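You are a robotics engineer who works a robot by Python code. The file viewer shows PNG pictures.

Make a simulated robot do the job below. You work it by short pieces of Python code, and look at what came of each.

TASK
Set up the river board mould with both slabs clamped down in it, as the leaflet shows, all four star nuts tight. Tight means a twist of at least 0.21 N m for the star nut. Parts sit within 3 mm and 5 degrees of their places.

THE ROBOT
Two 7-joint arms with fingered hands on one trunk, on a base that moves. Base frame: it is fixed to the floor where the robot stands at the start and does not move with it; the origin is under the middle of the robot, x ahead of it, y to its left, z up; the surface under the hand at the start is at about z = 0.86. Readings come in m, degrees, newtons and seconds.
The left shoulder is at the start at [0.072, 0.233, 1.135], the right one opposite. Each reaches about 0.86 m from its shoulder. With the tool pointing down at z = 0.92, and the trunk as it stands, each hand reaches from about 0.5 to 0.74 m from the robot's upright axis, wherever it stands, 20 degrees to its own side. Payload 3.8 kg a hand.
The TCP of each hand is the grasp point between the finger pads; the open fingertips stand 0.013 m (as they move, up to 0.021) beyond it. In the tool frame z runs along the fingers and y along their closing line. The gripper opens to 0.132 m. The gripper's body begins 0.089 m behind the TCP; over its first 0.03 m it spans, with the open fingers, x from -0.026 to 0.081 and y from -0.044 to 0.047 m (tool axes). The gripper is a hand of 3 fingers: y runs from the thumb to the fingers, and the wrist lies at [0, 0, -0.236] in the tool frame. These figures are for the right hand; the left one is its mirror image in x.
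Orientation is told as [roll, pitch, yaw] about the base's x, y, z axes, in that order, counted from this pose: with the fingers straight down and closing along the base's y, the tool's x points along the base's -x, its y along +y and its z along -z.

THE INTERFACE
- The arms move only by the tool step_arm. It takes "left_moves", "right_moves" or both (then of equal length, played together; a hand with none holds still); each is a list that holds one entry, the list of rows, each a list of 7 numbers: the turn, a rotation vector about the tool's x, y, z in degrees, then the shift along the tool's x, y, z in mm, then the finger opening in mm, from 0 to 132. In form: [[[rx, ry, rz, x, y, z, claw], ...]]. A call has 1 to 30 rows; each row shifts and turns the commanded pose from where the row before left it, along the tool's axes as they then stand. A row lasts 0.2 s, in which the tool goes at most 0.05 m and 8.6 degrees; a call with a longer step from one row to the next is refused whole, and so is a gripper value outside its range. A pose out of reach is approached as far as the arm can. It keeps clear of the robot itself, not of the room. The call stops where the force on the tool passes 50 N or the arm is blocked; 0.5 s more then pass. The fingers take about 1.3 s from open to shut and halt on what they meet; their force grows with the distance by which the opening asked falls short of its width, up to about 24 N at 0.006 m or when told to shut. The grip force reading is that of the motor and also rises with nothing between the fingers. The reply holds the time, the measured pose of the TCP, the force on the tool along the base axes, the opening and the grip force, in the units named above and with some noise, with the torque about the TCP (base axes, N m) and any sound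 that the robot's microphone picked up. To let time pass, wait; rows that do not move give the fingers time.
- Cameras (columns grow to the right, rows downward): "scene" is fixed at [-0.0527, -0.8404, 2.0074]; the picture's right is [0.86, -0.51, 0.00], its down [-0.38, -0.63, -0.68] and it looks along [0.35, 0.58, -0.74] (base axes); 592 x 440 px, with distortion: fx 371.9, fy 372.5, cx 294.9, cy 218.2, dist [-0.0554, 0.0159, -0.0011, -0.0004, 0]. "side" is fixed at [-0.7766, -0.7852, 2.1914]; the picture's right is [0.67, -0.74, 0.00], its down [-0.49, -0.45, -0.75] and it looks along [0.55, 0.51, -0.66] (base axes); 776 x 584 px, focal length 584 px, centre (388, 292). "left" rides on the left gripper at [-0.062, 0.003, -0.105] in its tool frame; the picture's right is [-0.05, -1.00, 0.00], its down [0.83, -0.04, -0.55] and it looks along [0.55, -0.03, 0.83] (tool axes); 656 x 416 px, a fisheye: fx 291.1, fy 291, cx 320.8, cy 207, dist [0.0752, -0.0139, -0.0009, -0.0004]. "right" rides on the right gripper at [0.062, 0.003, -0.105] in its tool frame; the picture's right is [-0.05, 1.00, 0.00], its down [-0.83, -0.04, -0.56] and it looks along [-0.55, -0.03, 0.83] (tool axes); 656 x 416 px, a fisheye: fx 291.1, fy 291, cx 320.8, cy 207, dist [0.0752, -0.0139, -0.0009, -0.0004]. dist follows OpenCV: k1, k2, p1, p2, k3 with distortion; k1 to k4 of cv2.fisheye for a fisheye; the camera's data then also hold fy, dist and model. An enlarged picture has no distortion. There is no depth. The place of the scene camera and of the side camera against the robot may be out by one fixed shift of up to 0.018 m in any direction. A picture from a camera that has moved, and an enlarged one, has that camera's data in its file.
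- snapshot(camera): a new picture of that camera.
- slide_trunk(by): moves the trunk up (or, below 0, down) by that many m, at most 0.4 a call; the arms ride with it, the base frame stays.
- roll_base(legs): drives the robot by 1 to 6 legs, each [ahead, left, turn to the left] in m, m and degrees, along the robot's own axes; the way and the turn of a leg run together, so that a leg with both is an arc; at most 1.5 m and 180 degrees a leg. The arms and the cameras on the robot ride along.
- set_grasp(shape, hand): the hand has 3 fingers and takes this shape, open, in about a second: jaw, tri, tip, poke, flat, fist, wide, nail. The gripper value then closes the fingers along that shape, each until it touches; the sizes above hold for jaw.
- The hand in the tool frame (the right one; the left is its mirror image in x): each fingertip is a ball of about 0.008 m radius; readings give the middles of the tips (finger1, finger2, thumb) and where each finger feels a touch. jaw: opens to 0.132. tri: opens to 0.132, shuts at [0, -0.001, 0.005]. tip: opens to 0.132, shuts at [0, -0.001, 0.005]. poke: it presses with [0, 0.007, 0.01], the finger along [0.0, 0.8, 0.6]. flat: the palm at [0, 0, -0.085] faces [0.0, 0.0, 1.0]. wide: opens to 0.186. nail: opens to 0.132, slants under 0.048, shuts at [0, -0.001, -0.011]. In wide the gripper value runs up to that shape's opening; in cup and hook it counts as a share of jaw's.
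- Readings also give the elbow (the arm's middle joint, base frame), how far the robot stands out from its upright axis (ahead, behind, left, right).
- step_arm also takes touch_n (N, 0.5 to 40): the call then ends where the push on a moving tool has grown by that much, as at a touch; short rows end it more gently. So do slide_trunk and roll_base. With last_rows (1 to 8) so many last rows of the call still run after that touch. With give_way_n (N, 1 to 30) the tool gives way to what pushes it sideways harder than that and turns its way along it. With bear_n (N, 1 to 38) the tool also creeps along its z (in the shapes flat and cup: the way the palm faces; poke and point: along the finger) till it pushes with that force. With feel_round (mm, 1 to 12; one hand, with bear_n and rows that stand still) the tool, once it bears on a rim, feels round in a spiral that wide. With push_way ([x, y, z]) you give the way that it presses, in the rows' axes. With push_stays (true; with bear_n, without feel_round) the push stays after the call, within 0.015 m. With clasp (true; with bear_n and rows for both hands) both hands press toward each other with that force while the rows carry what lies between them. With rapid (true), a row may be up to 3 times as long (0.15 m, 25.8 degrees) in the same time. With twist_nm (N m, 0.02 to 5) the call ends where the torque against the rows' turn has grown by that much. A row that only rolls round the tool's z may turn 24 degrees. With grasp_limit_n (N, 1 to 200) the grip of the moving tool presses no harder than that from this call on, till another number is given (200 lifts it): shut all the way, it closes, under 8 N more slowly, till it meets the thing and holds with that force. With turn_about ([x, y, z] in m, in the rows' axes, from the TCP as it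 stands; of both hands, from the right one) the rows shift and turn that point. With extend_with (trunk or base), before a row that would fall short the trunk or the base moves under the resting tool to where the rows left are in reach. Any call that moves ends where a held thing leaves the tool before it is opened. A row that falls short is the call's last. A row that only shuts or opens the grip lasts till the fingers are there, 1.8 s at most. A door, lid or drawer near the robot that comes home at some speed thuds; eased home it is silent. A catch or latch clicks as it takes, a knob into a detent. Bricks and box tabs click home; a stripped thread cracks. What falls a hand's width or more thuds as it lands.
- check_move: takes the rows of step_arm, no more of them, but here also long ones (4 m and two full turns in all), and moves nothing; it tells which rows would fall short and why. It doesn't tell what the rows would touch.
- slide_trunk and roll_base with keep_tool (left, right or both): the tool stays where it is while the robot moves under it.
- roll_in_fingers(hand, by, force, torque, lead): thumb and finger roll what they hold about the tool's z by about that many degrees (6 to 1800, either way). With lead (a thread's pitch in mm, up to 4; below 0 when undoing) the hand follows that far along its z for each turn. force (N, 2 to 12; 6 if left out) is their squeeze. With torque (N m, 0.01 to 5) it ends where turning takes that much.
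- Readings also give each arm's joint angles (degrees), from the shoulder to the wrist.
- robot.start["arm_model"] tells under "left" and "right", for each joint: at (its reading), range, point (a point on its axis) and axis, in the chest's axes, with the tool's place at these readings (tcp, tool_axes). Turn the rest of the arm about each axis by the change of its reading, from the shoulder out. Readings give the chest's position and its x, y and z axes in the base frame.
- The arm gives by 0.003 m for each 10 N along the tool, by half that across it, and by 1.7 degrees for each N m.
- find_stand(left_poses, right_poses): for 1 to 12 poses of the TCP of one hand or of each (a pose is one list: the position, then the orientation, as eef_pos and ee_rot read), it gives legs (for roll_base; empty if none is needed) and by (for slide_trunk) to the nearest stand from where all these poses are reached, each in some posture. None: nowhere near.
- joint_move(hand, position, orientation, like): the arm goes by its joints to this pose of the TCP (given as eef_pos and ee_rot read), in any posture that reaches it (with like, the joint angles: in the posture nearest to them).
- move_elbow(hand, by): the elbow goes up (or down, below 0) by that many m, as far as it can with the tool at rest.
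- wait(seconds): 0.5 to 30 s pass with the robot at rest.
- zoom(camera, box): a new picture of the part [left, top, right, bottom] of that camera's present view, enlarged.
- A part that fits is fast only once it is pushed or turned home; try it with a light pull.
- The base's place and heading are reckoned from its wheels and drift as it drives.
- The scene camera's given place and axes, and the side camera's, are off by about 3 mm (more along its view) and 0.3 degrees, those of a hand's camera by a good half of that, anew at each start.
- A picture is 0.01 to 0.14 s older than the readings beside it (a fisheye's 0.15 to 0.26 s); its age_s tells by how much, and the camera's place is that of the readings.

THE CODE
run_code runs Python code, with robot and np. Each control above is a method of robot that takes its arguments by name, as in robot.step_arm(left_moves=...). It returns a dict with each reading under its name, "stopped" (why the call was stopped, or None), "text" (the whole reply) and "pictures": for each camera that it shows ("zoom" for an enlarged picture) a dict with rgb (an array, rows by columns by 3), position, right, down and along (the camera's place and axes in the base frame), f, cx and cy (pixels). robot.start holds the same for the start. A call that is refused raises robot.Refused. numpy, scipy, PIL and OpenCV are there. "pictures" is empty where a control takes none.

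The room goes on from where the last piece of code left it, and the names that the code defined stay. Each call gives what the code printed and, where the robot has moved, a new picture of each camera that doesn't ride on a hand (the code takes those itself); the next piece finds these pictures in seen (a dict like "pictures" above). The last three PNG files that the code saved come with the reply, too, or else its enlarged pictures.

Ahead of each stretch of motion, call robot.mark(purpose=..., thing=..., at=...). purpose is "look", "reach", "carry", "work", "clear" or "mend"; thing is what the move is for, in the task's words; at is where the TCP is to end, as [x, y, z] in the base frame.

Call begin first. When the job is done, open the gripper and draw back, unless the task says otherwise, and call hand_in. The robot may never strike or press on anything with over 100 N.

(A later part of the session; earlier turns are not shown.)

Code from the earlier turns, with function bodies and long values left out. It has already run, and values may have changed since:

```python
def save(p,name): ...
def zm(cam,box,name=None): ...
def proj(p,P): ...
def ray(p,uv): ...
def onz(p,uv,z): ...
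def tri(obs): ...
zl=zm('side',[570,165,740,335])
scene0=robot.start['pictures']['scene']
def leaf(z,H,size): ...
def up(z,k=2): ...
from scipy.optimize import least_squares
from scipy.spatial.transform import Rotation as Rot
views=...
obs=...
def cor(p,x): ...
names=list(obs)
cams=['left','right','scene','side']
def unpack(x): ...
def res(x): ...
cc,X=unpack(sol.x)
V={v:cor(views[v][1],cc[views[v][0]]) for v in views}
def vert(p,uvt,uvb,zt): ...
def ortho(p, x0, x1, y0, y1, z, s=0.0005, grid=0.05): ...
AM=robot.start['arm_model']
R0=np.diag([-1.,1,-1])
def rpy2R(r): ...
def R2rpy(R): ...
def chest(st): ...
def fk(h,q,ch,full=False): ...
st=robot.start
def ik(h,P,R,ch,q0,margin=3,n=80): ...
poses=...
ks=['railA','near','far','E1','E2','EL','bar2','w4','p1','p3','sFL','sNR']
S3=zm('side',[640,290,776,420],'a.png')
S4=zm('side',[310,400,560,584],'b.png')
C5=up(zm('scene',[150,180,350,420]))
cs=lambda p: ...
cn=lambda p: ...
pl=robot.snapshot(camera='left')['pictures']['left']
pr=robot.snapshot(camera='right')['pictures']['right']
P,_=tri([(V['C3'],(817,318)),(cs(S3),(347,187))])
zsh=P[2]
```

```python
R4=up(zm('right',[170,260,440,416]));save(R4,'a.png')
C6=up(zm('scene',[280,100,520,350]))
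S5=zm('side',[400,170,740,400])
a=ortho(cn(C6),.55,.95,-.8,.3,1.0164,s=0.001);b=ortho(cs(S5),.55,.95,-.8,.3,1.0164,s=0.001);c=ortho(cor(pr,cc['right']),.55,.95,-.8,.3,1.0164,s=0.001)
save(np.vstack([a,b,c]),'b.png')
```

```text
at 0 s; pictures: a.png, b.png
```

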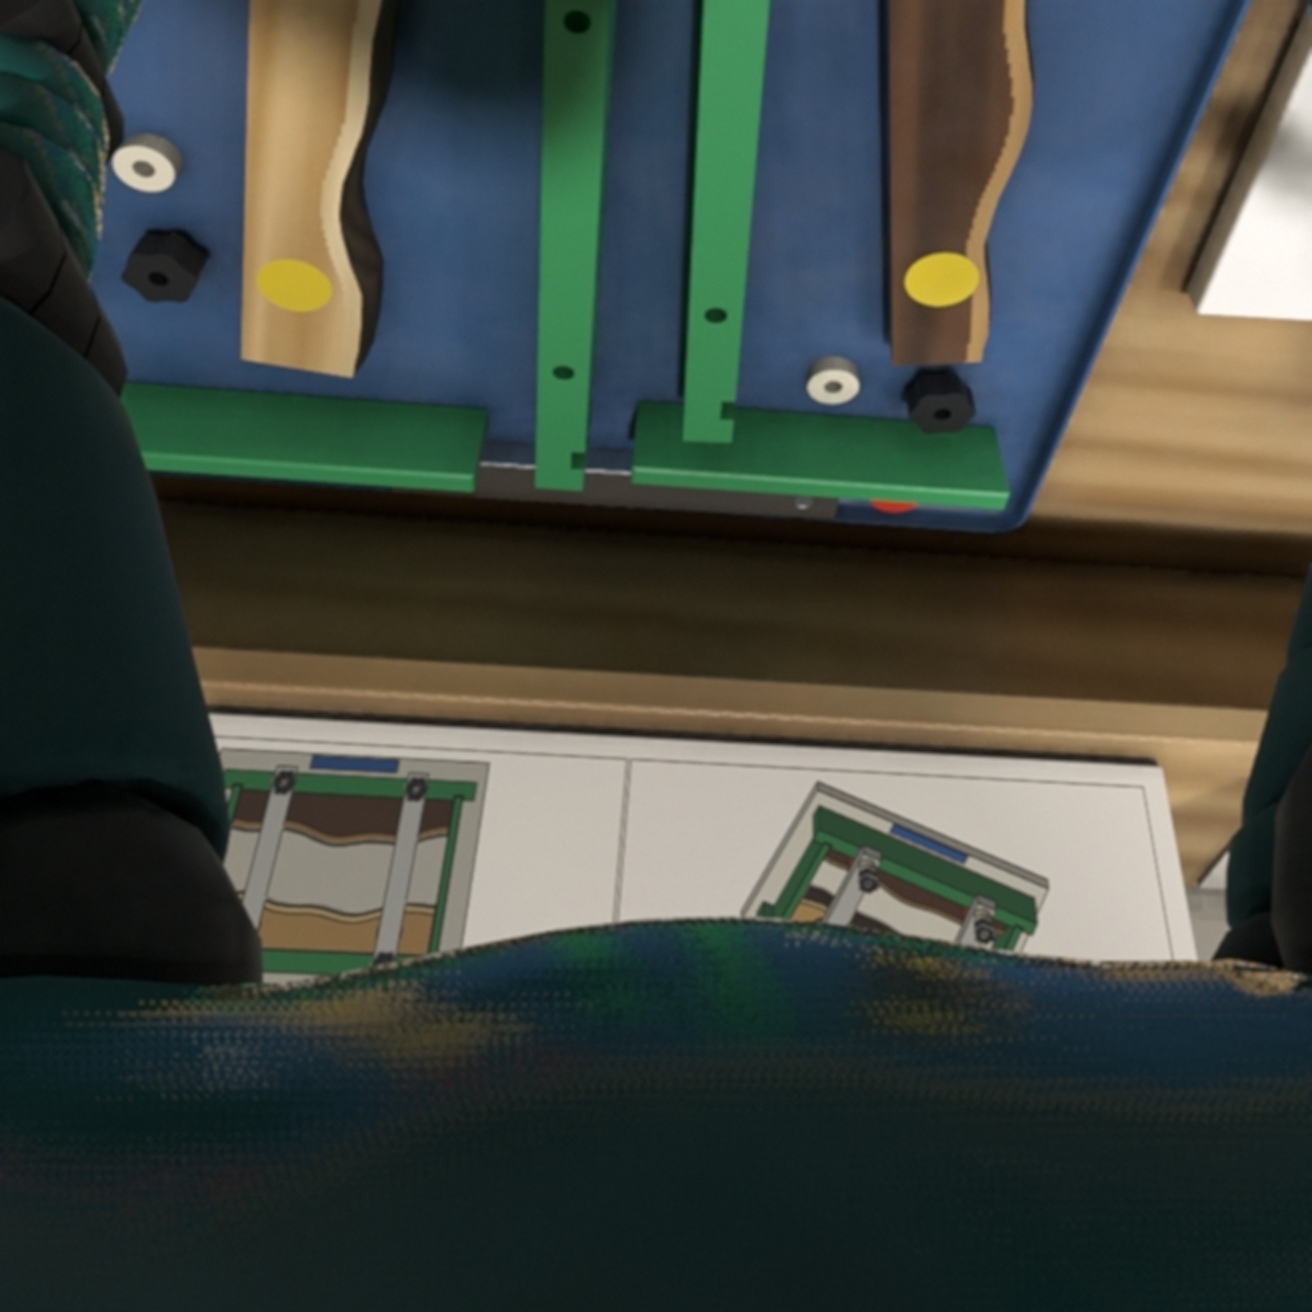

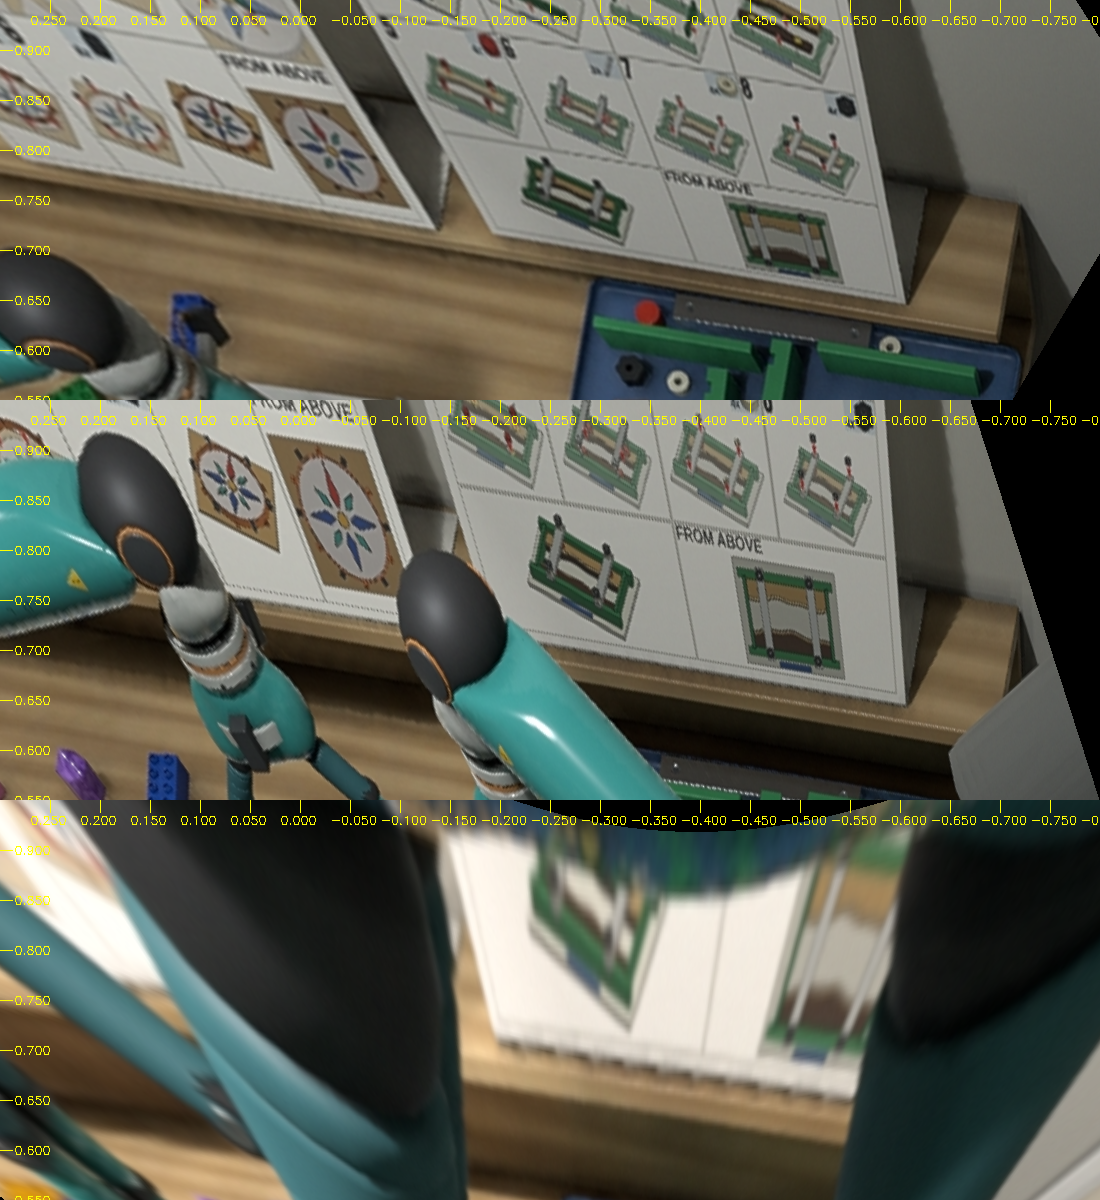

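```python
import time
def Rz(a): return Rot.from_euler('z',a,degrees=True).as_matrix()
def relpose(p,s):
    P=Rz(-s[2])@(np.array(p[:3])-[s[0],s[1],0]);R=Rz(-s[2])@rpy2R(p[3:])
    return list(P)+list(R2rpy(R))
poses={'railA':[.483,-.351,.89,0,0,-6],'railB':[.516,-.414,.89,0,0,170],'near':[.411,.059,.91,0,0,82],'nearH':[.411,.059,1.0,0,0,82],'far':[.598,.034,.91,0,0,82],'farH':[.598,.034,1.0,0,0,82],
'EL':[.525,.195,.91,0,0,172],'ER':[.484,-.10,.91,0,0,172],'n4':[.5675,-.655,.875,0,0,90],'n1':[.66,-.262,.875,0,0,0],'p1':[.308,-.426,.875,0,0,90],'p3':[.2785,-.59,.875,0,0,90],'sFL':[.609,.122,.97,0,0,150],'sNR':[.399,-.029,.97,0,0,150],'sNL':[.423,.148,.97,0,0,150],'bar1':[.41,-.624,.875,0,0,169],'light':[.48,-.513,.88,0,0,162]}
for s in [(0,-.05,30),(0.03,-.05,30),(-.02,-.09,45),(.06,-.02,20),(0.0,-.14,55)]:
    out=[]
    for k,p in poses.items():
        r=robot.find_stand(right_poses=[relpose(p,s)])
        if r['legs'] is None or len(r['legs']) or r['by']: out.append((k,r['legs'],r['by']))
    print(s,out)
print('box',tri([(V['C4'],(492,97)),(V['SB'],(481,14))]))
```

```text
(0, -0.05, 30) [('near', [], -0.1), ('nearH', [], -0.1), ('farH', [[0.075, 0.0, 0.0]], 0.0), ('EL', [[0.0, 0.0, 15.0]], 0.0), ('n4', [[0.075, -0.075, 0.0]], 0.0), ('sFL', [[0.075, 0.0, 0.0]], 0.0), ('sNL', [[0.075, 0.0, 0.0]], -0.1)]
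(0.03, -0.05, 30) [('near', [], -0.1), ('nearH', [], -0.1), ('EL', [[0.0, 0.0, 15.0]], 0.0), ('n4', [[0.0, -0.075, 0.0]], 0.0), ('p1', [[0.0, 0.075, 0.0]], 0.0), ('sFL', [[0.075, 0.0, 0.0]], 0.0), ('sNL', [[0.075, 0.075, 0.0]], 0.0)]
(-0.02, -0.09, 45) [('EL', [[0.075, 0.0, 0.0]], 0.0), ('n4', [[0.0, -0.075, 0.0]], 0.0), ('p1', [], -0.1), ('sFL', [[0.075, 0.0, 0.0]], 0.0)]
(0.06, -0.02, 20) [('EL', [[0.0, 0.15, 0.0]], 0.0), ('n4', [[0.0, -0.075, 0.0]], 0.0), ('p1', [[0.0, 0.075, 0.0]], 0.0), ('sFL', [[0.0, 0.0, 15.0]], 0.0), ('sNL', [[0.075, 0.0, 0.0]], 0.0)]
(0.0, -0.14, 55) [('EL', [[0.075, 0.0, 0.0]], 0.0), ('n4', [[0.0, -0.075, 0.0]], 0.0), ('p1', [[0.0, 0.075, 0.0]], 0.0), ('sFL', [[0.075, 0.0, 0.0]], 0.0)]
box (array([ 0.4001, -0.073 ,  1.2066]), [array([0. , 0.8]), array([ 0. , -0.6])])
at 0 s; pictures: scene, side
```

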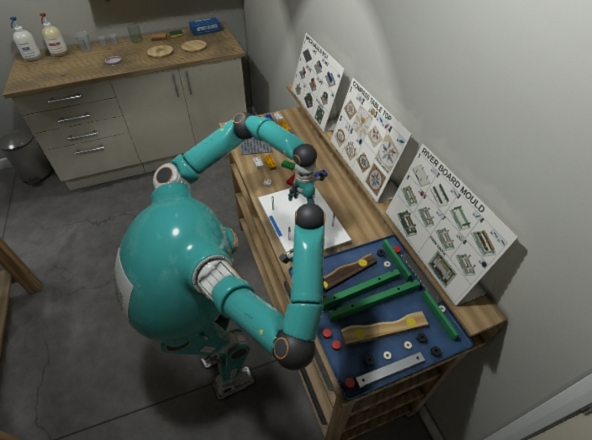

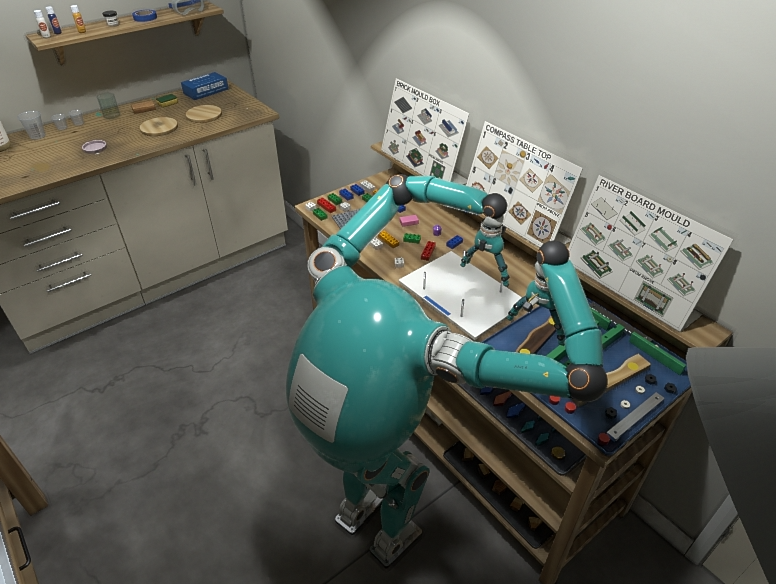

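```python
def pose(st,h): return np.array(st[h+'_eef_pos']),rpy2R(st[h+'_ee_rot'])
def rowsfor(P0,R0_,seq):
    rows=[];P,R=P0,R0_
    for P1,R1,g in seq:
        rv=Rot.from_matrix(R.T@R1).as_rotvec(degrees=True);d=R.T@(P1-P)*1000
        rows.append([float(v) for v in list(rv)+list(d)+[g]]);P,R=P1,R1
    return rows
P0,Rr=pose(st,'right')
def Y(a): return rpy2R([0,0,a])
def chk(p,yaw=90):
    seq=[(np.array([.35,-.36,1.0]),Y(yaw/2),100),(np.array([p[0],p[1],max(p[2],1.0)]),Y(yaw),100),(np.array(p),Y(yaw),100)]
    return robot.check_move(right_moves=[rowsfor(P0,Rr,seq)])
t=time.time()
r=chk([.5,-.1,.89]);print(r.keys(),r['text'],time.time()-t)
r=chk([.7,0.1,.89]);print(r['text'])
r=chk([.3,-0.1,.89]);print(r['text'])
```

```text
dict_keys(['stopped', 'text', 'right hand would fall short', 'right fingertips at the last pose, as now bent (base frame)', 'pictures']) right hand would fall short: row 2, 3 (row 2: the arm would meet the other arm; short by 0.019 m and 3.0 degrees; another posture of the arm reaches the last pose; with extend_with the robot looks for a place from which the rows are in reach)
right fingertips at the last pose, as now bent (base frame): [[0.425, -0.111, 0.885], [0.425, -0.087, 0.885], [0.574, -0.099, 0.886]] 0.8270578384399414
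right hand would fall short: row 2, 3 (row 2: joint 2 at its end (1 is at the shoulder); short by 0.37 m and 29.0 degrees; no clear posture reaches the last pose from here; it does with the base 0.141 m ahead and 0.141 to the left; with extend_with the robot looks for a place from which the rows are in reach)
right fingertips at the last pose, as now bent (base frame): [[0.625, 0.089, 0.886], [0.625, 0.113, 0.886], [0.774, 0.101, 0.887]]
every row is in reach
right fingertips at the last pose, as now bent (base frame): [[0.225, -0.111, 0.885], [0.225, -0.087, 0.885], [0.374, -0.099, 0.886]]
at 0 s; pictures: scene, side
```

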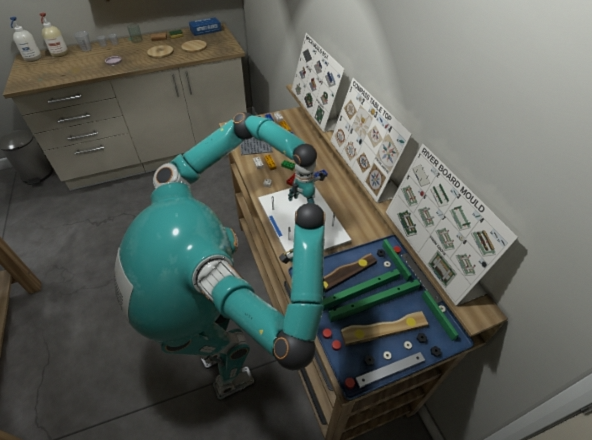

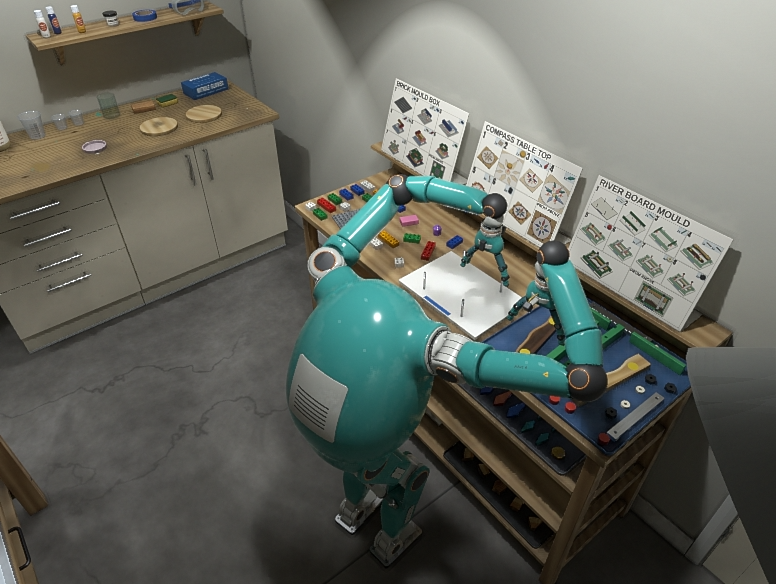

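```python
ch0=chest(st)
seeds=[[110,40,70,70,70,90,0],[110,40,70,70,-70,90,0],[80,70,50,100,-70,90,0],[20,80,30,120,-90,90,0],[-20,80,50,100,-90,90,0],[120,20,80,40,-90,90,0]]
def sols(p,ch=ch0,h='right'):
    out=[]
    for s0 in seeds:
        q,e=ik(h,np.array(p[:3]),rpy2R(p[3:]),ch,s0,margin=3,n=60)
        if e<1e-3: out.append((q.round(0),fk(h,q,ch,True)[2][3].round(2)))
    return out
s=(0,-.06,35)
for k,p in poses.items():
    rp=relpose(p,s);o=sols(rp);print(k,np.round(rp,3),len(o),o[0] if o else None)
```

```text
railA [  0.229  -0.515   0.89    0.      0.    -41.   ] 5 (array([103.,  22., 102., 129.,  93.,  99.,   2.]), array([ 0.39, -0.27,  1.08]))
railB [  0.22   -0.586   0.89    0.      0.    135.   ] 6 (array([ 135.,   47.,  117.,  115.,   73.,   59., -169.]), array([ 0.34, -0.35,  1.27]))
near [ 0.405 -0.138  0.91   0.     0.    47.   ] 3 (array([ 81.,  53., -42., 123., -95., 111., 125.]), array([ 0.34, -0.41,  1.04]))
nearH [ 0.405 -0.138  1.     0.     0.    47.   ] 3 (array([ 96.,  58., -44., 119., -80., 111., 127.]), array([ 0.35, -0.41,  1.12]))
far [ 0.544 -0.266  0.91   0.     0.    47.   ] 5 (array([112., -16.,  89.,  93.,  99., 104.,  -9.]), array([ 0.34, -0.06,  1.08]))
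farH [ 0.544 -0.266  1.     0.     0.    47.   ] 5 (array([120., -12.,  86.,  89.,  92., 111.,  -9.]), array([ 0.35, -0.06,  1.13]))
EL [  0.576  -0.092   0.91    0.      0.    137.   ] 4 (array([  91.,   34.,  -41.,   76., -112.,  111.,    5.]), array([ 0.38, -0.3 ,  1.05]))
ER [  0.374  -0.31    0.91    0.      0.    137.   ] 6 (array([ 131.,  -20.,  114.,  131.,   87.,   87., -131.]), array([ 0.31, -0.02,  1.16]))
n4 [ 0.124 -0.813  0.875  0.     0.    55.   ] 6 (array([ 91.,  81., 129.,  55.,  78.,  83., -78.]), array([ 0.21, -0.53,  1.14]))
n1 [  0.425  -0.544   0.875   0.      0.    -35.   ] 5 (array([102.,  18.,  99.,  94.,  99.,  98.,  35.]), array([ 0.39, -0.25,  1.07]))
p1 [ 0.042 -0.476  0.875  0.     0.    55.   ] 0 None
p3 [-0.076 -0.594  0.875  0.     0.    55.   ] 6 (array([ 111.,   85.,  111.,  114.,   82.,   72., -137.]), array([ 0.2 , -0.52,  1.2 ]))
sFL [  0.603  -0.2     0.97    0.      0.    115.   ] 5 (array([120., -12.,  91.,  72.,  96., 105., -59.]), array([ 0.35, -0.06,  1.13]))
sNR [  0.345  -0.203   0.97    0.      0.    115.   ] 5 (array([ 79.,  69., -30., 136., -77., 111.,  60.]), array([ 0.29, -0.47,  1.09]))
sNL [  0.466  -0.072   0.97    0.      0.    115.   ] 4 (array([ 97.,  43., -48., 103., -92., 112.,  53.]), array([ 0.38, -0.34,  1.1 ]))
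bar1 [  0.012  -0.697   0.875   0.      0.    134.   ] 5 (array([-62.,  52.,  67.,  96., -86.,  82., -86.]), array([-0.19, -0.48,  1.15]))
light [  0.133  -0.646   0.88    0.      0.    127.   ] 6 (array([ 137.,   65.,  113.,  107.,   67.,   56., -168.]), array([ 0.28, -0.44,  1.27]))
at 0 s; pictures: none, as the robot has not moved
```

```python
from scipy.spatial.transform import Slerp
S={'st':robot.start}
def show(r,h='right'):
    S['st']=r
    print('t=%.1f'%r['clock'],'stop:',r['stopped'],'| pos',r[h+'_eef_pos'],'rot',r[h+'_ee_rot'],'F',r[h+'_force'],'M',r[h+'_moment'],'w',r[h+'_grip_width'],'gf',r[h+'_finger_force'],'\n   q',r[h+'_joint angles'],'elb',r[h+'_elbow'])
    known=('clock','left_','right_','trunk travel','robot x','stands out','chest ')
    for l in r['text'].split('\n'):
        if not l.startswith(known) or ('touch' in l and l.startswith(h)): print('   >',l)
def plan(P0,R0_,g0,wps,k=2.0):
    """wps: (P,R,g[,mm per row[,deg per row]])"""
    ts=[0];Ps=[P0];Rs=[R0_];gs=[g0]
    for w in wps:
        P=np.array(w[0],float);R=w[1];v=w[3] if len(w)>3 else 40;om=w[4] if len(w)>4 else 7.5
        d=np.linalg.norm(P-Ps[-1])*1000;a=np.degrees(Rot.from_matrix(Rs[-1].T@R).magnitude())
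        ts.append(ts[-1]+max(d/v,a/om,0.05));Ps.append(P);Rs.append(R);gs.append(w[2])
    n=int(np.ceil(ts[-1]+k-1e-6));ts=np.array(ts)*(n-k)/ts[-1]
    sl=Slerp(ts,Rot.from_matrix(np.array(Rs)));Ps=np.array(Ps);out=[]
    for i in range(1,n+1):
        tt=np.clip(i-np.linspace(0,k,21),0,ts[-1])
        out.append((np.array([np.interp(tt,ts,Ps[:,j]).mean() for j in range(3)]),sl(tt).mean().as_matrix(),float(np.interp(tt,ts,gs).mean())))
    return out
CMD={h:[*pose(st,h),132.] for h in('left','right')}
def mkrows(h,wps,k=2.0,meas=False):
    P,R,g=CMD[h]
    if meas: P,R=pose(S['st'],h)
    seq=plan(P,R,g,wps,k);return rowsfor(P,R,seq),seq
def check(h,wps,k=2.0,meas=False):
    rows,seq=mkrows(h,wps,k,meas)
    m=int(np.ceil(len(seq)/30));sq=seq[::-1][::m][::-1]
    P,R,g=CMD[h]
    r=robot.check_move(**{h+'_moves':[rowsfor(P,R,sq)]});return len(rows),r['text'].split('\n')[0]
def go(h,wps,k=2.0,meas=False,**kw):
    rows,seq=mkrows(h,wps,k,meas)
    m=int(np.ceil(len(rows)/30));n=int(np.ceil(len(rows)/m))
    for i in range(0,len(rows),n):
        r=robot.step_arm(**{h+'_moves':[rows[i:i+n]]},**kw);S['st']=r
        if r['stopped'] or 'short' in r['text']: break
    show(r,h)
    P,R=pose(r,h)
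    if r['stopped'] or 'short' in r['text'] or 'bear_n' in kw or 'give_way_n' in kw: CMD[h]=[P,R,seq[-1][2]]
    else:
        CMD[h]=list(seq[-1]);print('   err mm',((P-seq[-1][0])*1000).round(1),'deg',Rot.from_matrix(R@seq[-1][1].T).as_rotvec(degrees=True).round(2))
    return r
wp=[([.563,.115,1.05],Y(74),132)]
print(check('left',wp))
robot.mark(purpose='clear',thing='left hand away from the mould base',at=[.563,.115,1.05])
r=go('left',wp)
print(r['text'])
```

```text
(12, 'every row is in reach')
t=2.9 stop: None | pos [0.562, 0.1158, 1.0511] rot [-0.1, 0.0, 74.1] F [0.3, 0.4, 0.1] M [0.02, 0.02, 0.02] w 0.1316 gf 0.0 
   q [131.3, 51.5, -90.0, 75.4, -66.1, 92.7, 35.0] elb [0.3555, 0.3285, 1.2625]
   > left joints allow a turn about the tool's z of: [210.0, -160.0]
   err mm [-1.   0.8  1.1] deg [-0.03 -0.1   0.1 ]
clock: 2.9
left_eef_pos: [0.562, 0.1158, 1.0511]
left_ee_rot: [-0.1, 0.0, 74.1]
left_force: [0.3, 0.4, 0.1]
left_moment: [0.02, 0.02, 0.02]
left_grip_width: 0.1316
left_finger_force: 0.0
left_shape: jaw
left_fingertips: [[-0.0115, 0.0739, 0.0054], [0.0118, 0.0739, 0.005], [-0.0003, -0.0751, 0.0044]]
left_joint angles: [131.3, 51.5, -90.0, 75.4, -66.1, 92.7, 35.0]
left_elbow: [0.3555, 0.3285, 1.2625]
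right_eef_pos: [0.2828, -0.3379, 1.1221]
right_ee_rot: [-0.1, 0.0, 0.0]
right_force: [0.3, -0.1, -0.5]
right_moment: [0.02, -0.01, 0.02]
right_grip_width: 0.1318
right_finger_force: 0.0
right_shape: jaw
right_fingertips: [[0.0121, 0.0736, 0.0043], [-0.0125, 0.0745, 0.0046], [0.0002, -0.0743, 0.0037]]
right_joint angles: [41.4, 106.7, 26.6, 123.3, -48.6, 115.1, 146.2]
right_elbow: [0.1172, -0.5444, 1.2123]
left joints allow a turn about the tool's z of: [210.0, -160.0]
trunk travel left (down, up): [-0.414, 0.067]
robot x, y, heading: [-0.0006, 0.0, -0.1]
stands out: [0.648, 0.28, 0.402, 0.613]
chest position: [0.028, -0.0005, 1.1168]
chest axes: [[0.9282, 0.0, -0.3722], [0.0, 1.0, 0.0], [0.3722, 0.0, 0.9282]]
at 3 s; pictures: scene, side
```

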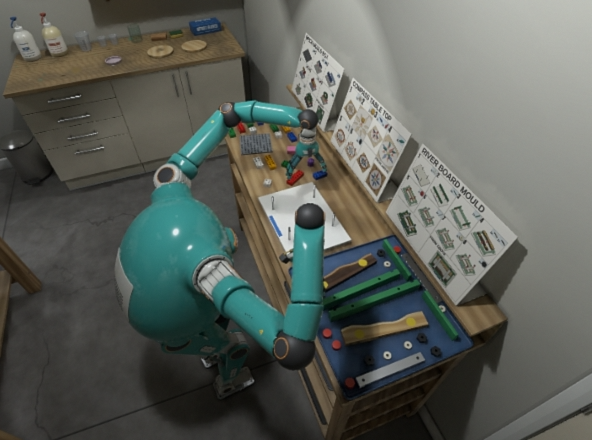

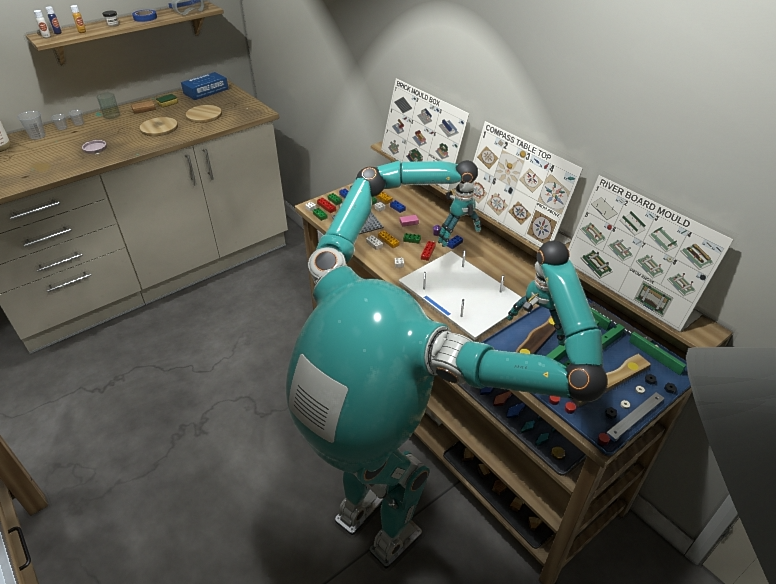

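```python
SB2=up(zm('side',[395,243,525,340]),1.5);save(SB2,'a.png')
CB2=up(zm('scene',[252,178,352,253]));save(CB2,'b.png')
L3=up(zm('left',[150,0,560,300]));save(L3,'c.png')
P0,Rr=pose(S['st'],'right')
def chk2(s,keys):
    # go via rail A as the real path would
    out=[]
    for k in keys:
        p=relpose(poses[k],s);yaw=poses[k][5]-s[2]
        seq=[(np.array([.30,-.36,.98]),Y(0),100),(np.array([.45,-.3,1.0]),Y(yaw/2),100),(np.array([p[0],p[1],max(p[2],1.0)]),Y(yaw),100),(np.array(p[:3]),Y(yaw),100)]
        t=robot.check_move(right_moves=[rowsfor(P0,Rr,seq)])['text'].split('\n')[0]
        if 'every' not in t: print('  ',k,np.round(p[:3],2),t[28:200])
for s in [(0,-.05,35),(0.03,-.05,30)]:
    print(s);chk2(s,list(poses))
```

```text
(0, -0.05, 35)
   near [ 0.4  -0.15  0.91]  row 4 (row 4: joint 2 at its end (1 is at the shoulder); short by 0.057 m and 0.0 degrees; another posture of the arm reaches the last pose; with extend_with the robot loo
   p1 [ 0.04 -0.48  0.88]  row 4 (row 4: joint 1, 4 at its end (1 is at the shoulder); short by 0.043 m and 0.0 degrees; another posture of the arm reaches the last pose; with extend_with the robot 
(0.03, -0.05, 30)
   p1 [ 0.05 -0.46  0.88]  row 3, 4 (row 3: joint 4, 6 at its end (1 is at the shoulder); short by 0.117 m and 9.0 degrees; the last pose is in reach with the trunk moved by 0.05 m; with extend_with
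at 3 s; pictures: scene, side, a.png, b.png, c.png
```

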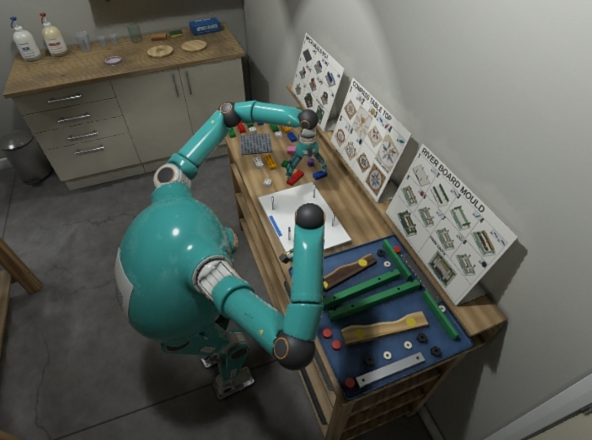

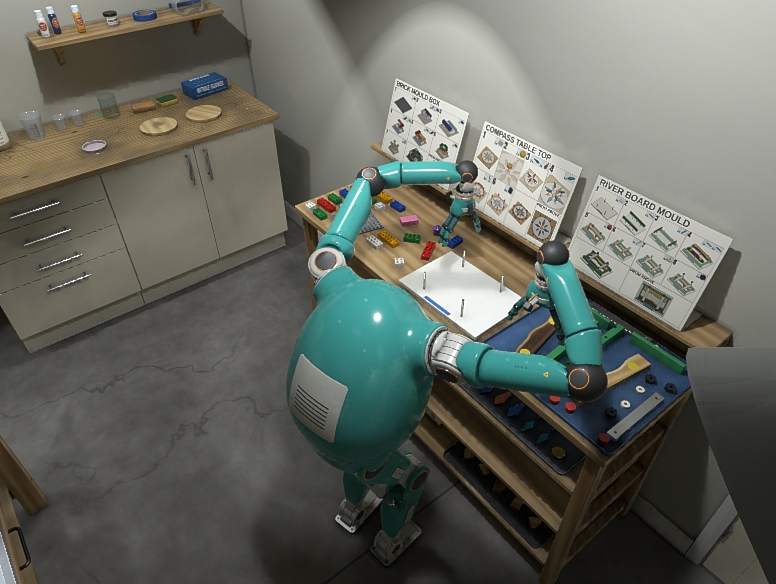

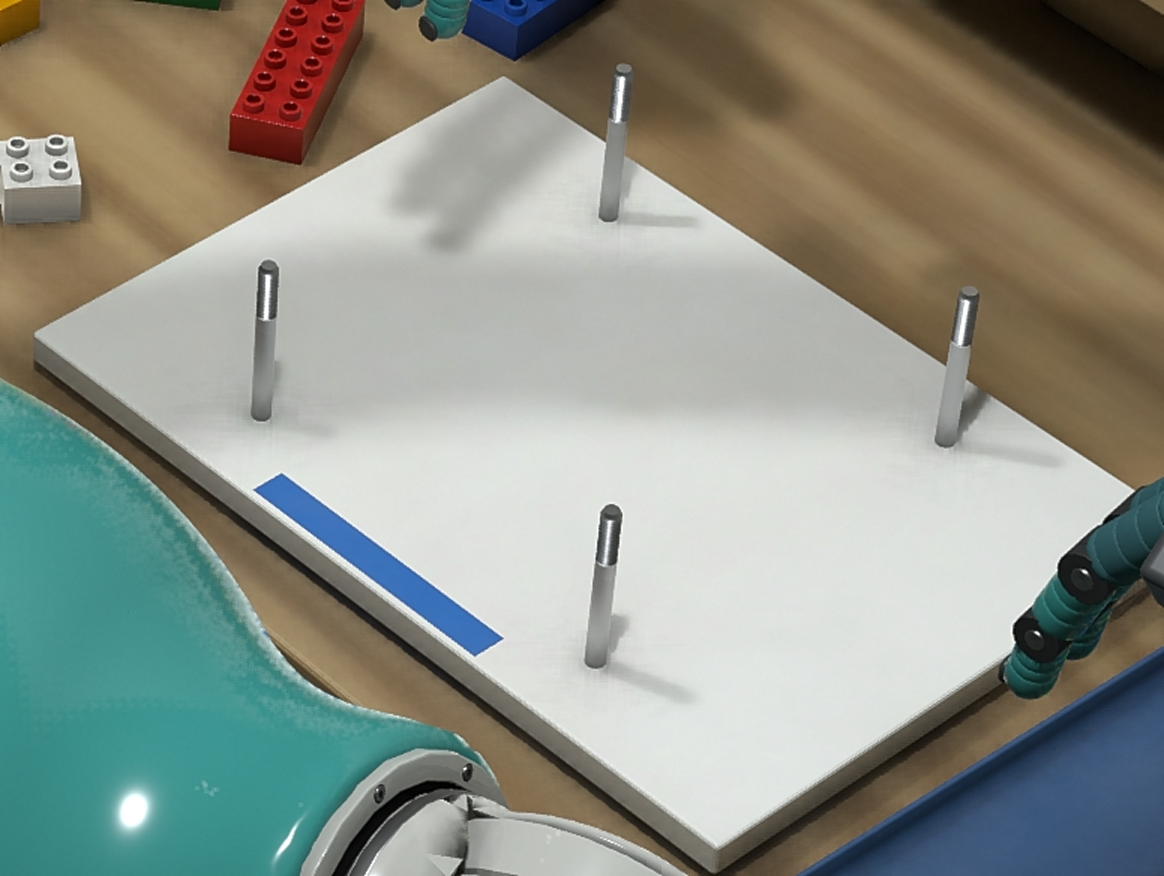

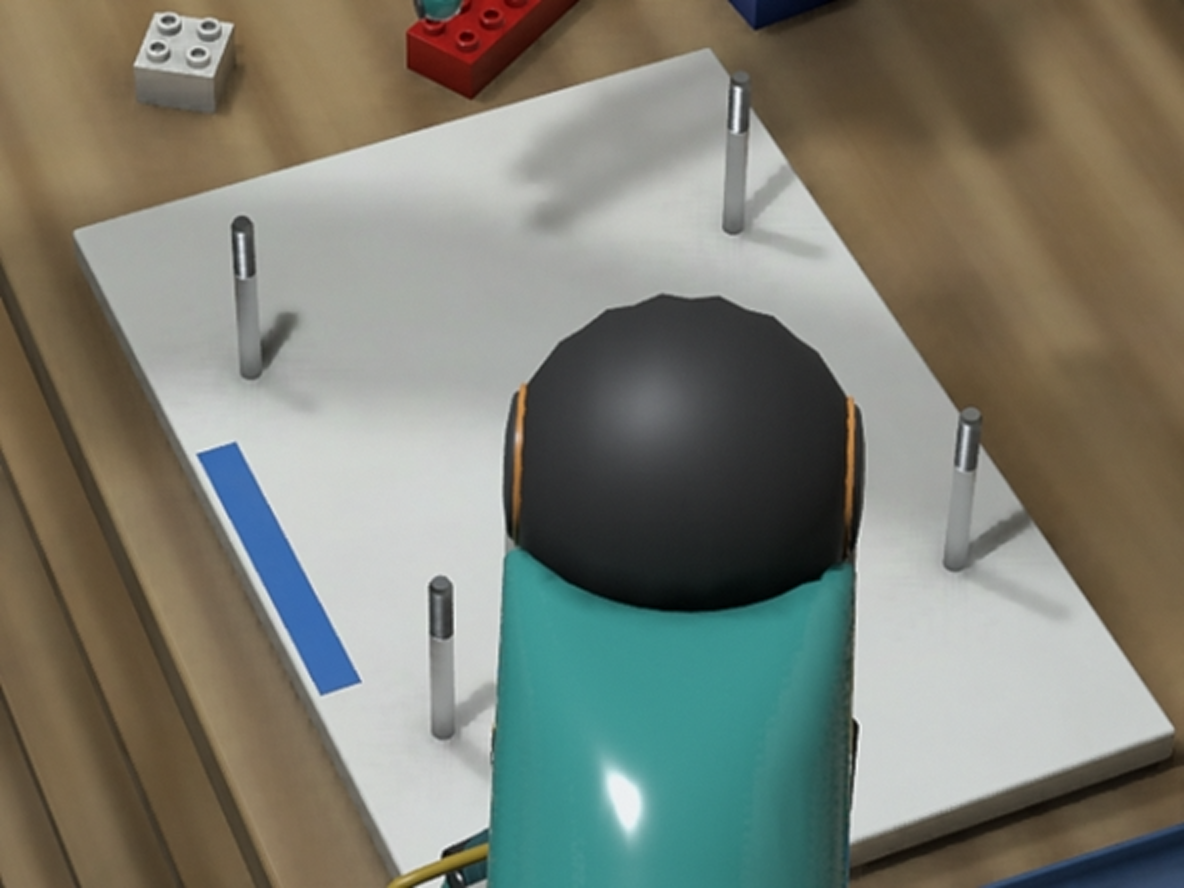

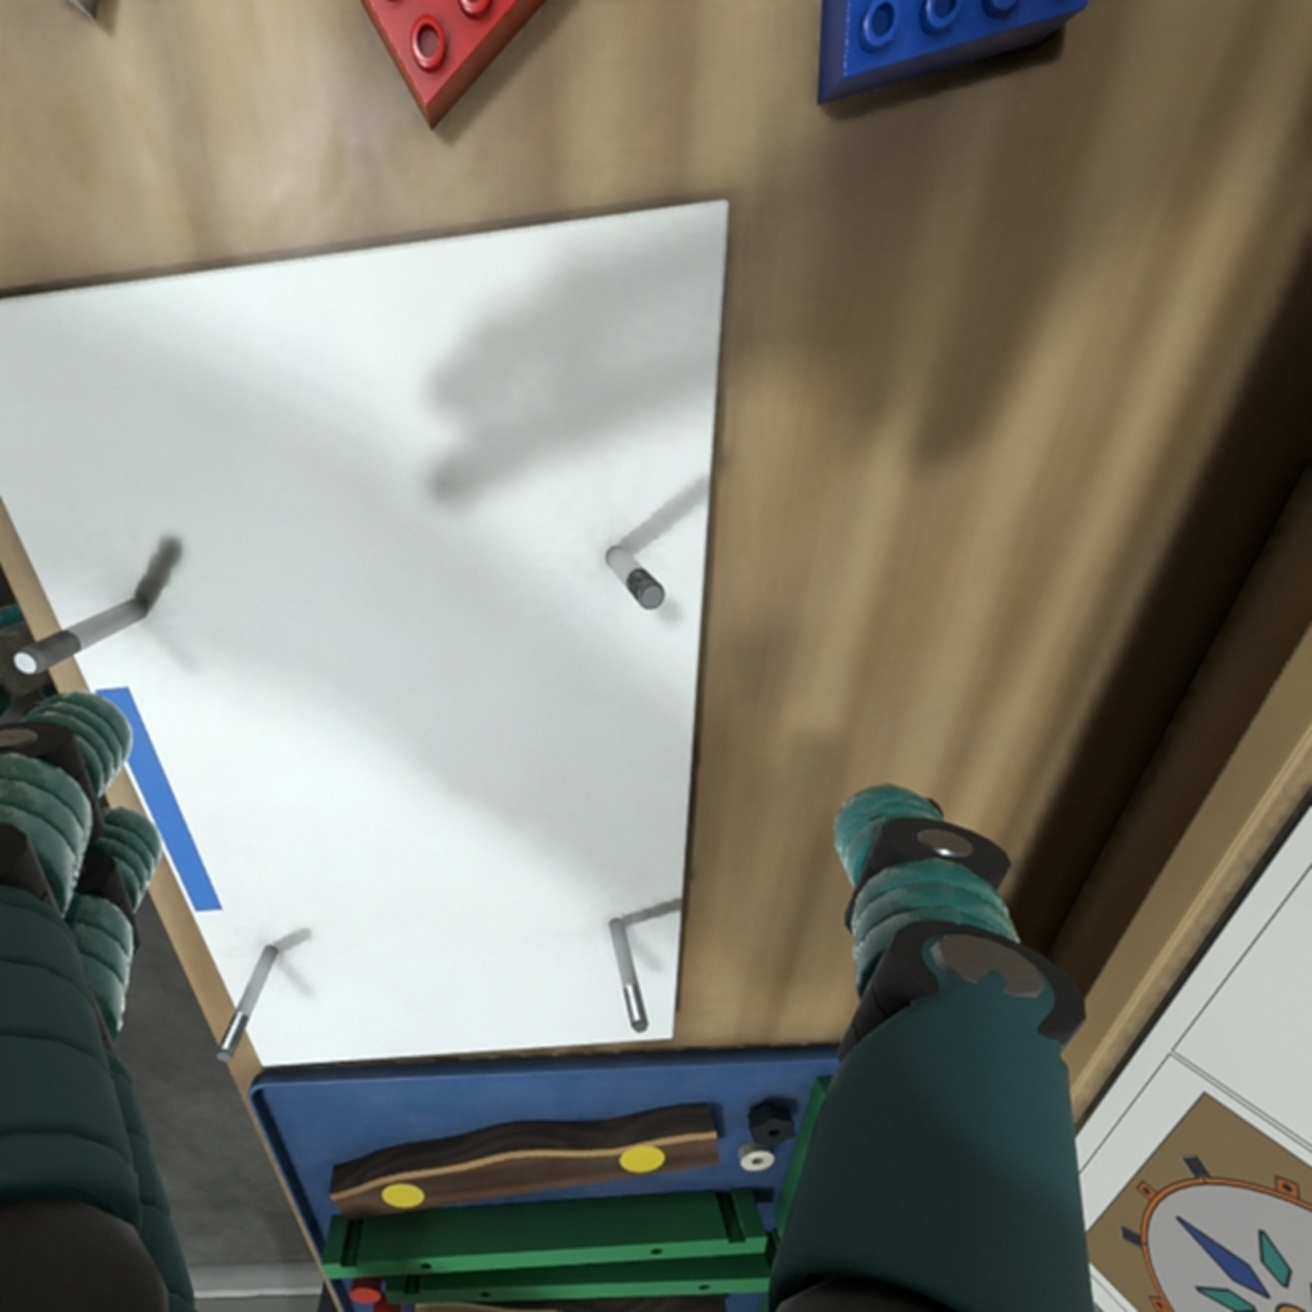

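```python
views.update({'SB2':('side',SB2),'CB2':('scene',CB2),'L3':('left',L3)})
add={'sNL':{'SB2':(268,266),'CB2':(242,222),'L3':(25,662)},'sNR':{'SB2':(611,510),'CB2':(440,583),'L3':(224,1055)},'sFL':{'SB2':(624,68),'CB2':(740,78),'L3':(651,596)},'sFR':{'SB2':(969,291),'CB2':(970,414),'L3':(640,1026)},
'cNL':{'SB2':(34,334),'CB2':(74,232)},'cFL':{'SB2':(504,76),'CB2':(710,48),'L3':(727,200)},'cNR':{'SB2':(718,849),'L3':(262,1065)},'cFR':{'CB2':(1175,733),'L3':(673,1038)},
'bl1':{'SB2':(282,473),'CB2':(236,442),'L3':(128,687)},'bl2':{'SB2':(503,638),'CB2':(361,682),'L3':(222,909)},'bl3':{'SB2':(476,656),'CB2':(322,695),'L3':(196,911)},'bl4':{'SB2':(254,490),'CB2':(197,454),'L3':(96,690)},
'dn':{'L3':(402,1195)},'df':{'L3':(642,1159)},'an':{'L3':(426,1266)},'af':{'L3':(657,1251)},'bf':{'L3':(704,1287)},'w1':{'L3':(757,1161)},'n1':{'L3':(773,1132)}}
for n in add: obs[n].update(add[n])
def corc(p,x):
    C=np.c_[p['right'],p['down'],p['along']]
    return cor(p,np.r_[C@x[:3],C@x[3:6]])
def Vs(c): return {v:(corc if views[v][0] in('left','right') else cor)(views[v][1],c[views[v][0]]) for v in views}
def res(x):
    c,X=unpack(x);r=[];V=Vs(c);D=dict(zip(names,X))
    for n,P in zip(names,X):
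        for v,uv in obs[n].items(): r+=list((proj(V[v],P)[0]-uv)/0.8)
    for i,k in enumerate(cams):
        s=(0.0015,0.0025) if i<2 else (0.003,0.005)
        r+=list(x[6*i:6*i+3]/s[0])+list(x[6*i+3:6*i+6]/s[1])
    r+=list(x[24:27]/0.01)
    for a,b in [('sNL','sNR'),('sFL','sFR'),('sNL','sFL'),('dn','lf'),('an','bf'),('cNL','cFR'),('cNR','cFL'),('df','ln')]: r.append((D[a][2]-D[b][2])/0.0003)
    return np.array(r)
sol=least_squares(res,np.r_[np.zeros(27),X.ravel()],loss='soft_l1',x_scale=0.001)
cc,X=unpack(sol.x);print(cc,sol.x[24:27]);V=Vs(cc);PT=dict(zip(names,X))
for n in names: print(n,PT[n],'maxres %.1f'%max(np.abs(proj(V[v],PT[n])[0]-uv).max() for v,uv in obs[n].items()))
D=lambda a,b:round(np.linalg.norm(PT[a]-PT[b])*1000,1)
print(D('sNL','sNR'),D('sFL','sFR'),D('sNL','sFL'),D('sNR','sFR'),D('an','af'),D('bn','bf'),D('dn','df'),D('ln','lf'),D('bar1n','bar1f'),D('cNL','cNR'),D('cNL','cFL'),D('bl1','bl2'))
robot.mark(purpose='reach',thing='stand from which the right hand reaches tray and mould',at=[.42,-.17,1.12])
r=robot.roll_base(legs=[[-0.0128,-0.043,33]]);show(r);print(r['robot x, y, heading'],r['left_eef_pos'],r['left_ee_rot'],r['chest position'])
```

```text
{'left': array([ 0.0004, -0.0001, -0.0003, -0.0078, -0.0025,  0.0049]), 'right': array([ 0.0011,  0.001 ,  0.0012,  0.0037,  0.0009, -0.0004]), 'scene': array([-0.0054, -0.0034,  0.0092,  0.0042,  0.002 ,  0.0019]), 'side': array([-0.0136, -0.0062,  0.0213,  0.0052,  0.0033, -0.0005])} [-0.0082 -0.0045  0.0123]
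dn [ 0.3949 -0.2716  0.883 ] maxres 1.0
df [ 0.5762 -0.2669  0.8834] maxres 0.7
an [ 0.3932 -0.3422  0.9013] maxres 1.4
af [ 0.5731 -0.3623  0.9011] maxres 1.1
bn [ 0.4263 -0.4004  0.9019] maxres 1.5
bf [ 0.6045 -0.4302  0.9012] maxres 1.4
ln [ 0.3921 -0.4873  0.8836] maxres 0.9
lf [ 0.5647 -0.5428  0.883 ] maxres 0.3
p1 [ 0.3062 -0.4276  0.8778] maxres 0.6
p2 [ 0.3097 -0.4761  0.8767] maxres 1.4
p3 [ 0.276  -0.5948  0.8774] maxres 0.3
w1 [ 0.6598 -0.3124  0.8687] maxres 1.8
w2 [ 0.5086 -0.5948  0.8696] maxres 0.4
w3 [ 0.4296 -0.5866  0.8699] maxres 0.7
n1 [ 0.6686 -0.2617  0.8795] maxres 0.7
n2 [ 0.5603 -0.6011  0.8803] maxres 0.3
n3 [ 0.3685 -0.5715  0.8809] maxres 1.0
n4 [ 0.5674 -0.6583  0.8791] maxres 0.8
bar1n [ 0.315  -0.6095  0.8764] maxres 0.9
bar1f [ 0.5029 -0.6445  0.8757] maxres 0.2
bar2l [ 0.7413 -0.3286  0.8741] maxres 0.3
bar2r [ 0.7085 -0.5188  0.8777] maxres 0.2
cNL [0.4017 0.2522 0.8773] maxres 0.6
cNR [ 0.3507 -0.117   0.8778] maxres 1.9
cFL [0.6588 0.2161 0.8778] maxres 4.3
cFR [ 0.6091 -0.1516  0.8772] maxres 2.8
bl1 [0.4016 0.1249 0.8792] maxres 1.6
bl2 [0.3852 0.0058 0.879 ] maxres 1.0
bl3 [0.3709 0.0076 0.8791] maxres 1.4
bl4 [0.387  0.1268 0.8793] maxres 1.7
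sNL [0.4231 0.1532 0.9535] maxres 4.2
sNR [ 0.3985 -0.0265  0.9533] maxres 1.7
sFL [0.6118 0.1267 0.9534] maxres 4.1
sFR [ 0.588  -0.0526  0.9531] maxres 2.4
181.4 180.9 190.5 191.3 181.0 180.7 181.3 181.3 191.2 372.6 259.6 120.2
t=5.0 stop: None | pos [0.4221, -0.1728, 1.1219] rot [-0.1, 0.1, 33.2] F [-0.5, 0.0, -0.4] M [0.0, -0.01, -0.02] w 0.1318 gf 0.0 
   q [41.4, 106.8, 26.6, 123.3, -48.6, 115.1, 146.1] elb [0.3958, -0.4328, 1.2169]
[-0.0015, -0.0466, 33.0] [0.4089, 0.3596, 1.0517] [-0.1, 0.0, 107.2] [0.0253, -0.0301, 1.1152]
at 5 s; pictures: scene, side
```

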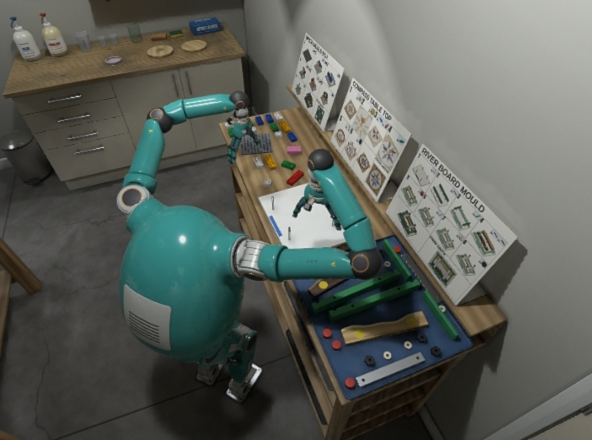

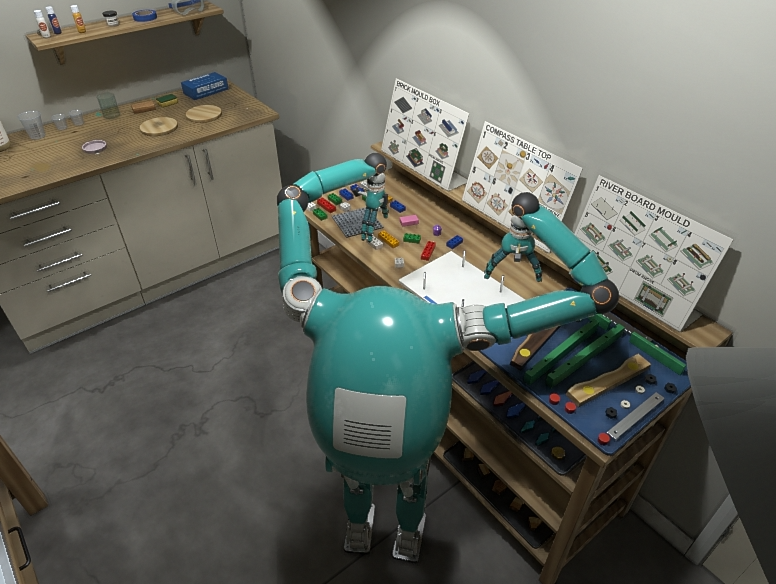

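```python
for h in('left','right'): CMD[h][:2]=pose(S['st'],h)
pl=robot.snapshot(camera='left')['pictures']['left'];pr=robot.snapshot(camera='right')['pictures']['right']
save(np.hstack([pl['rgb'],pr['rgb']]),'a.png')
def zat(cam,pts,margin=15,k=1,minw=0):
    p=robot.snapshot(camera=cam)['pictures'][cam]
    uv=proj(p,pts);h,w=p['rgb'].shape[:2]
    lo=uv.min(0)-margin;hi=uv.max(0)+margin
    box=[int(np.clip(lo[0],0,w-20)),int(np.clip(lo[1],0,h-20)),int(np.clip(hi[0],20,w)),int(np.clip(hi[1],20,h))]
    z=zm(cam,box);return up(z,k) if k!=1 else z
L4=zat('left',[PT[k] for k in('cNL','cNR','cFL','cFR','sFR','sNR')],8,2);save(L4,'b.png')
```

```text
at 5 s; pictures: a.png, b.png
```

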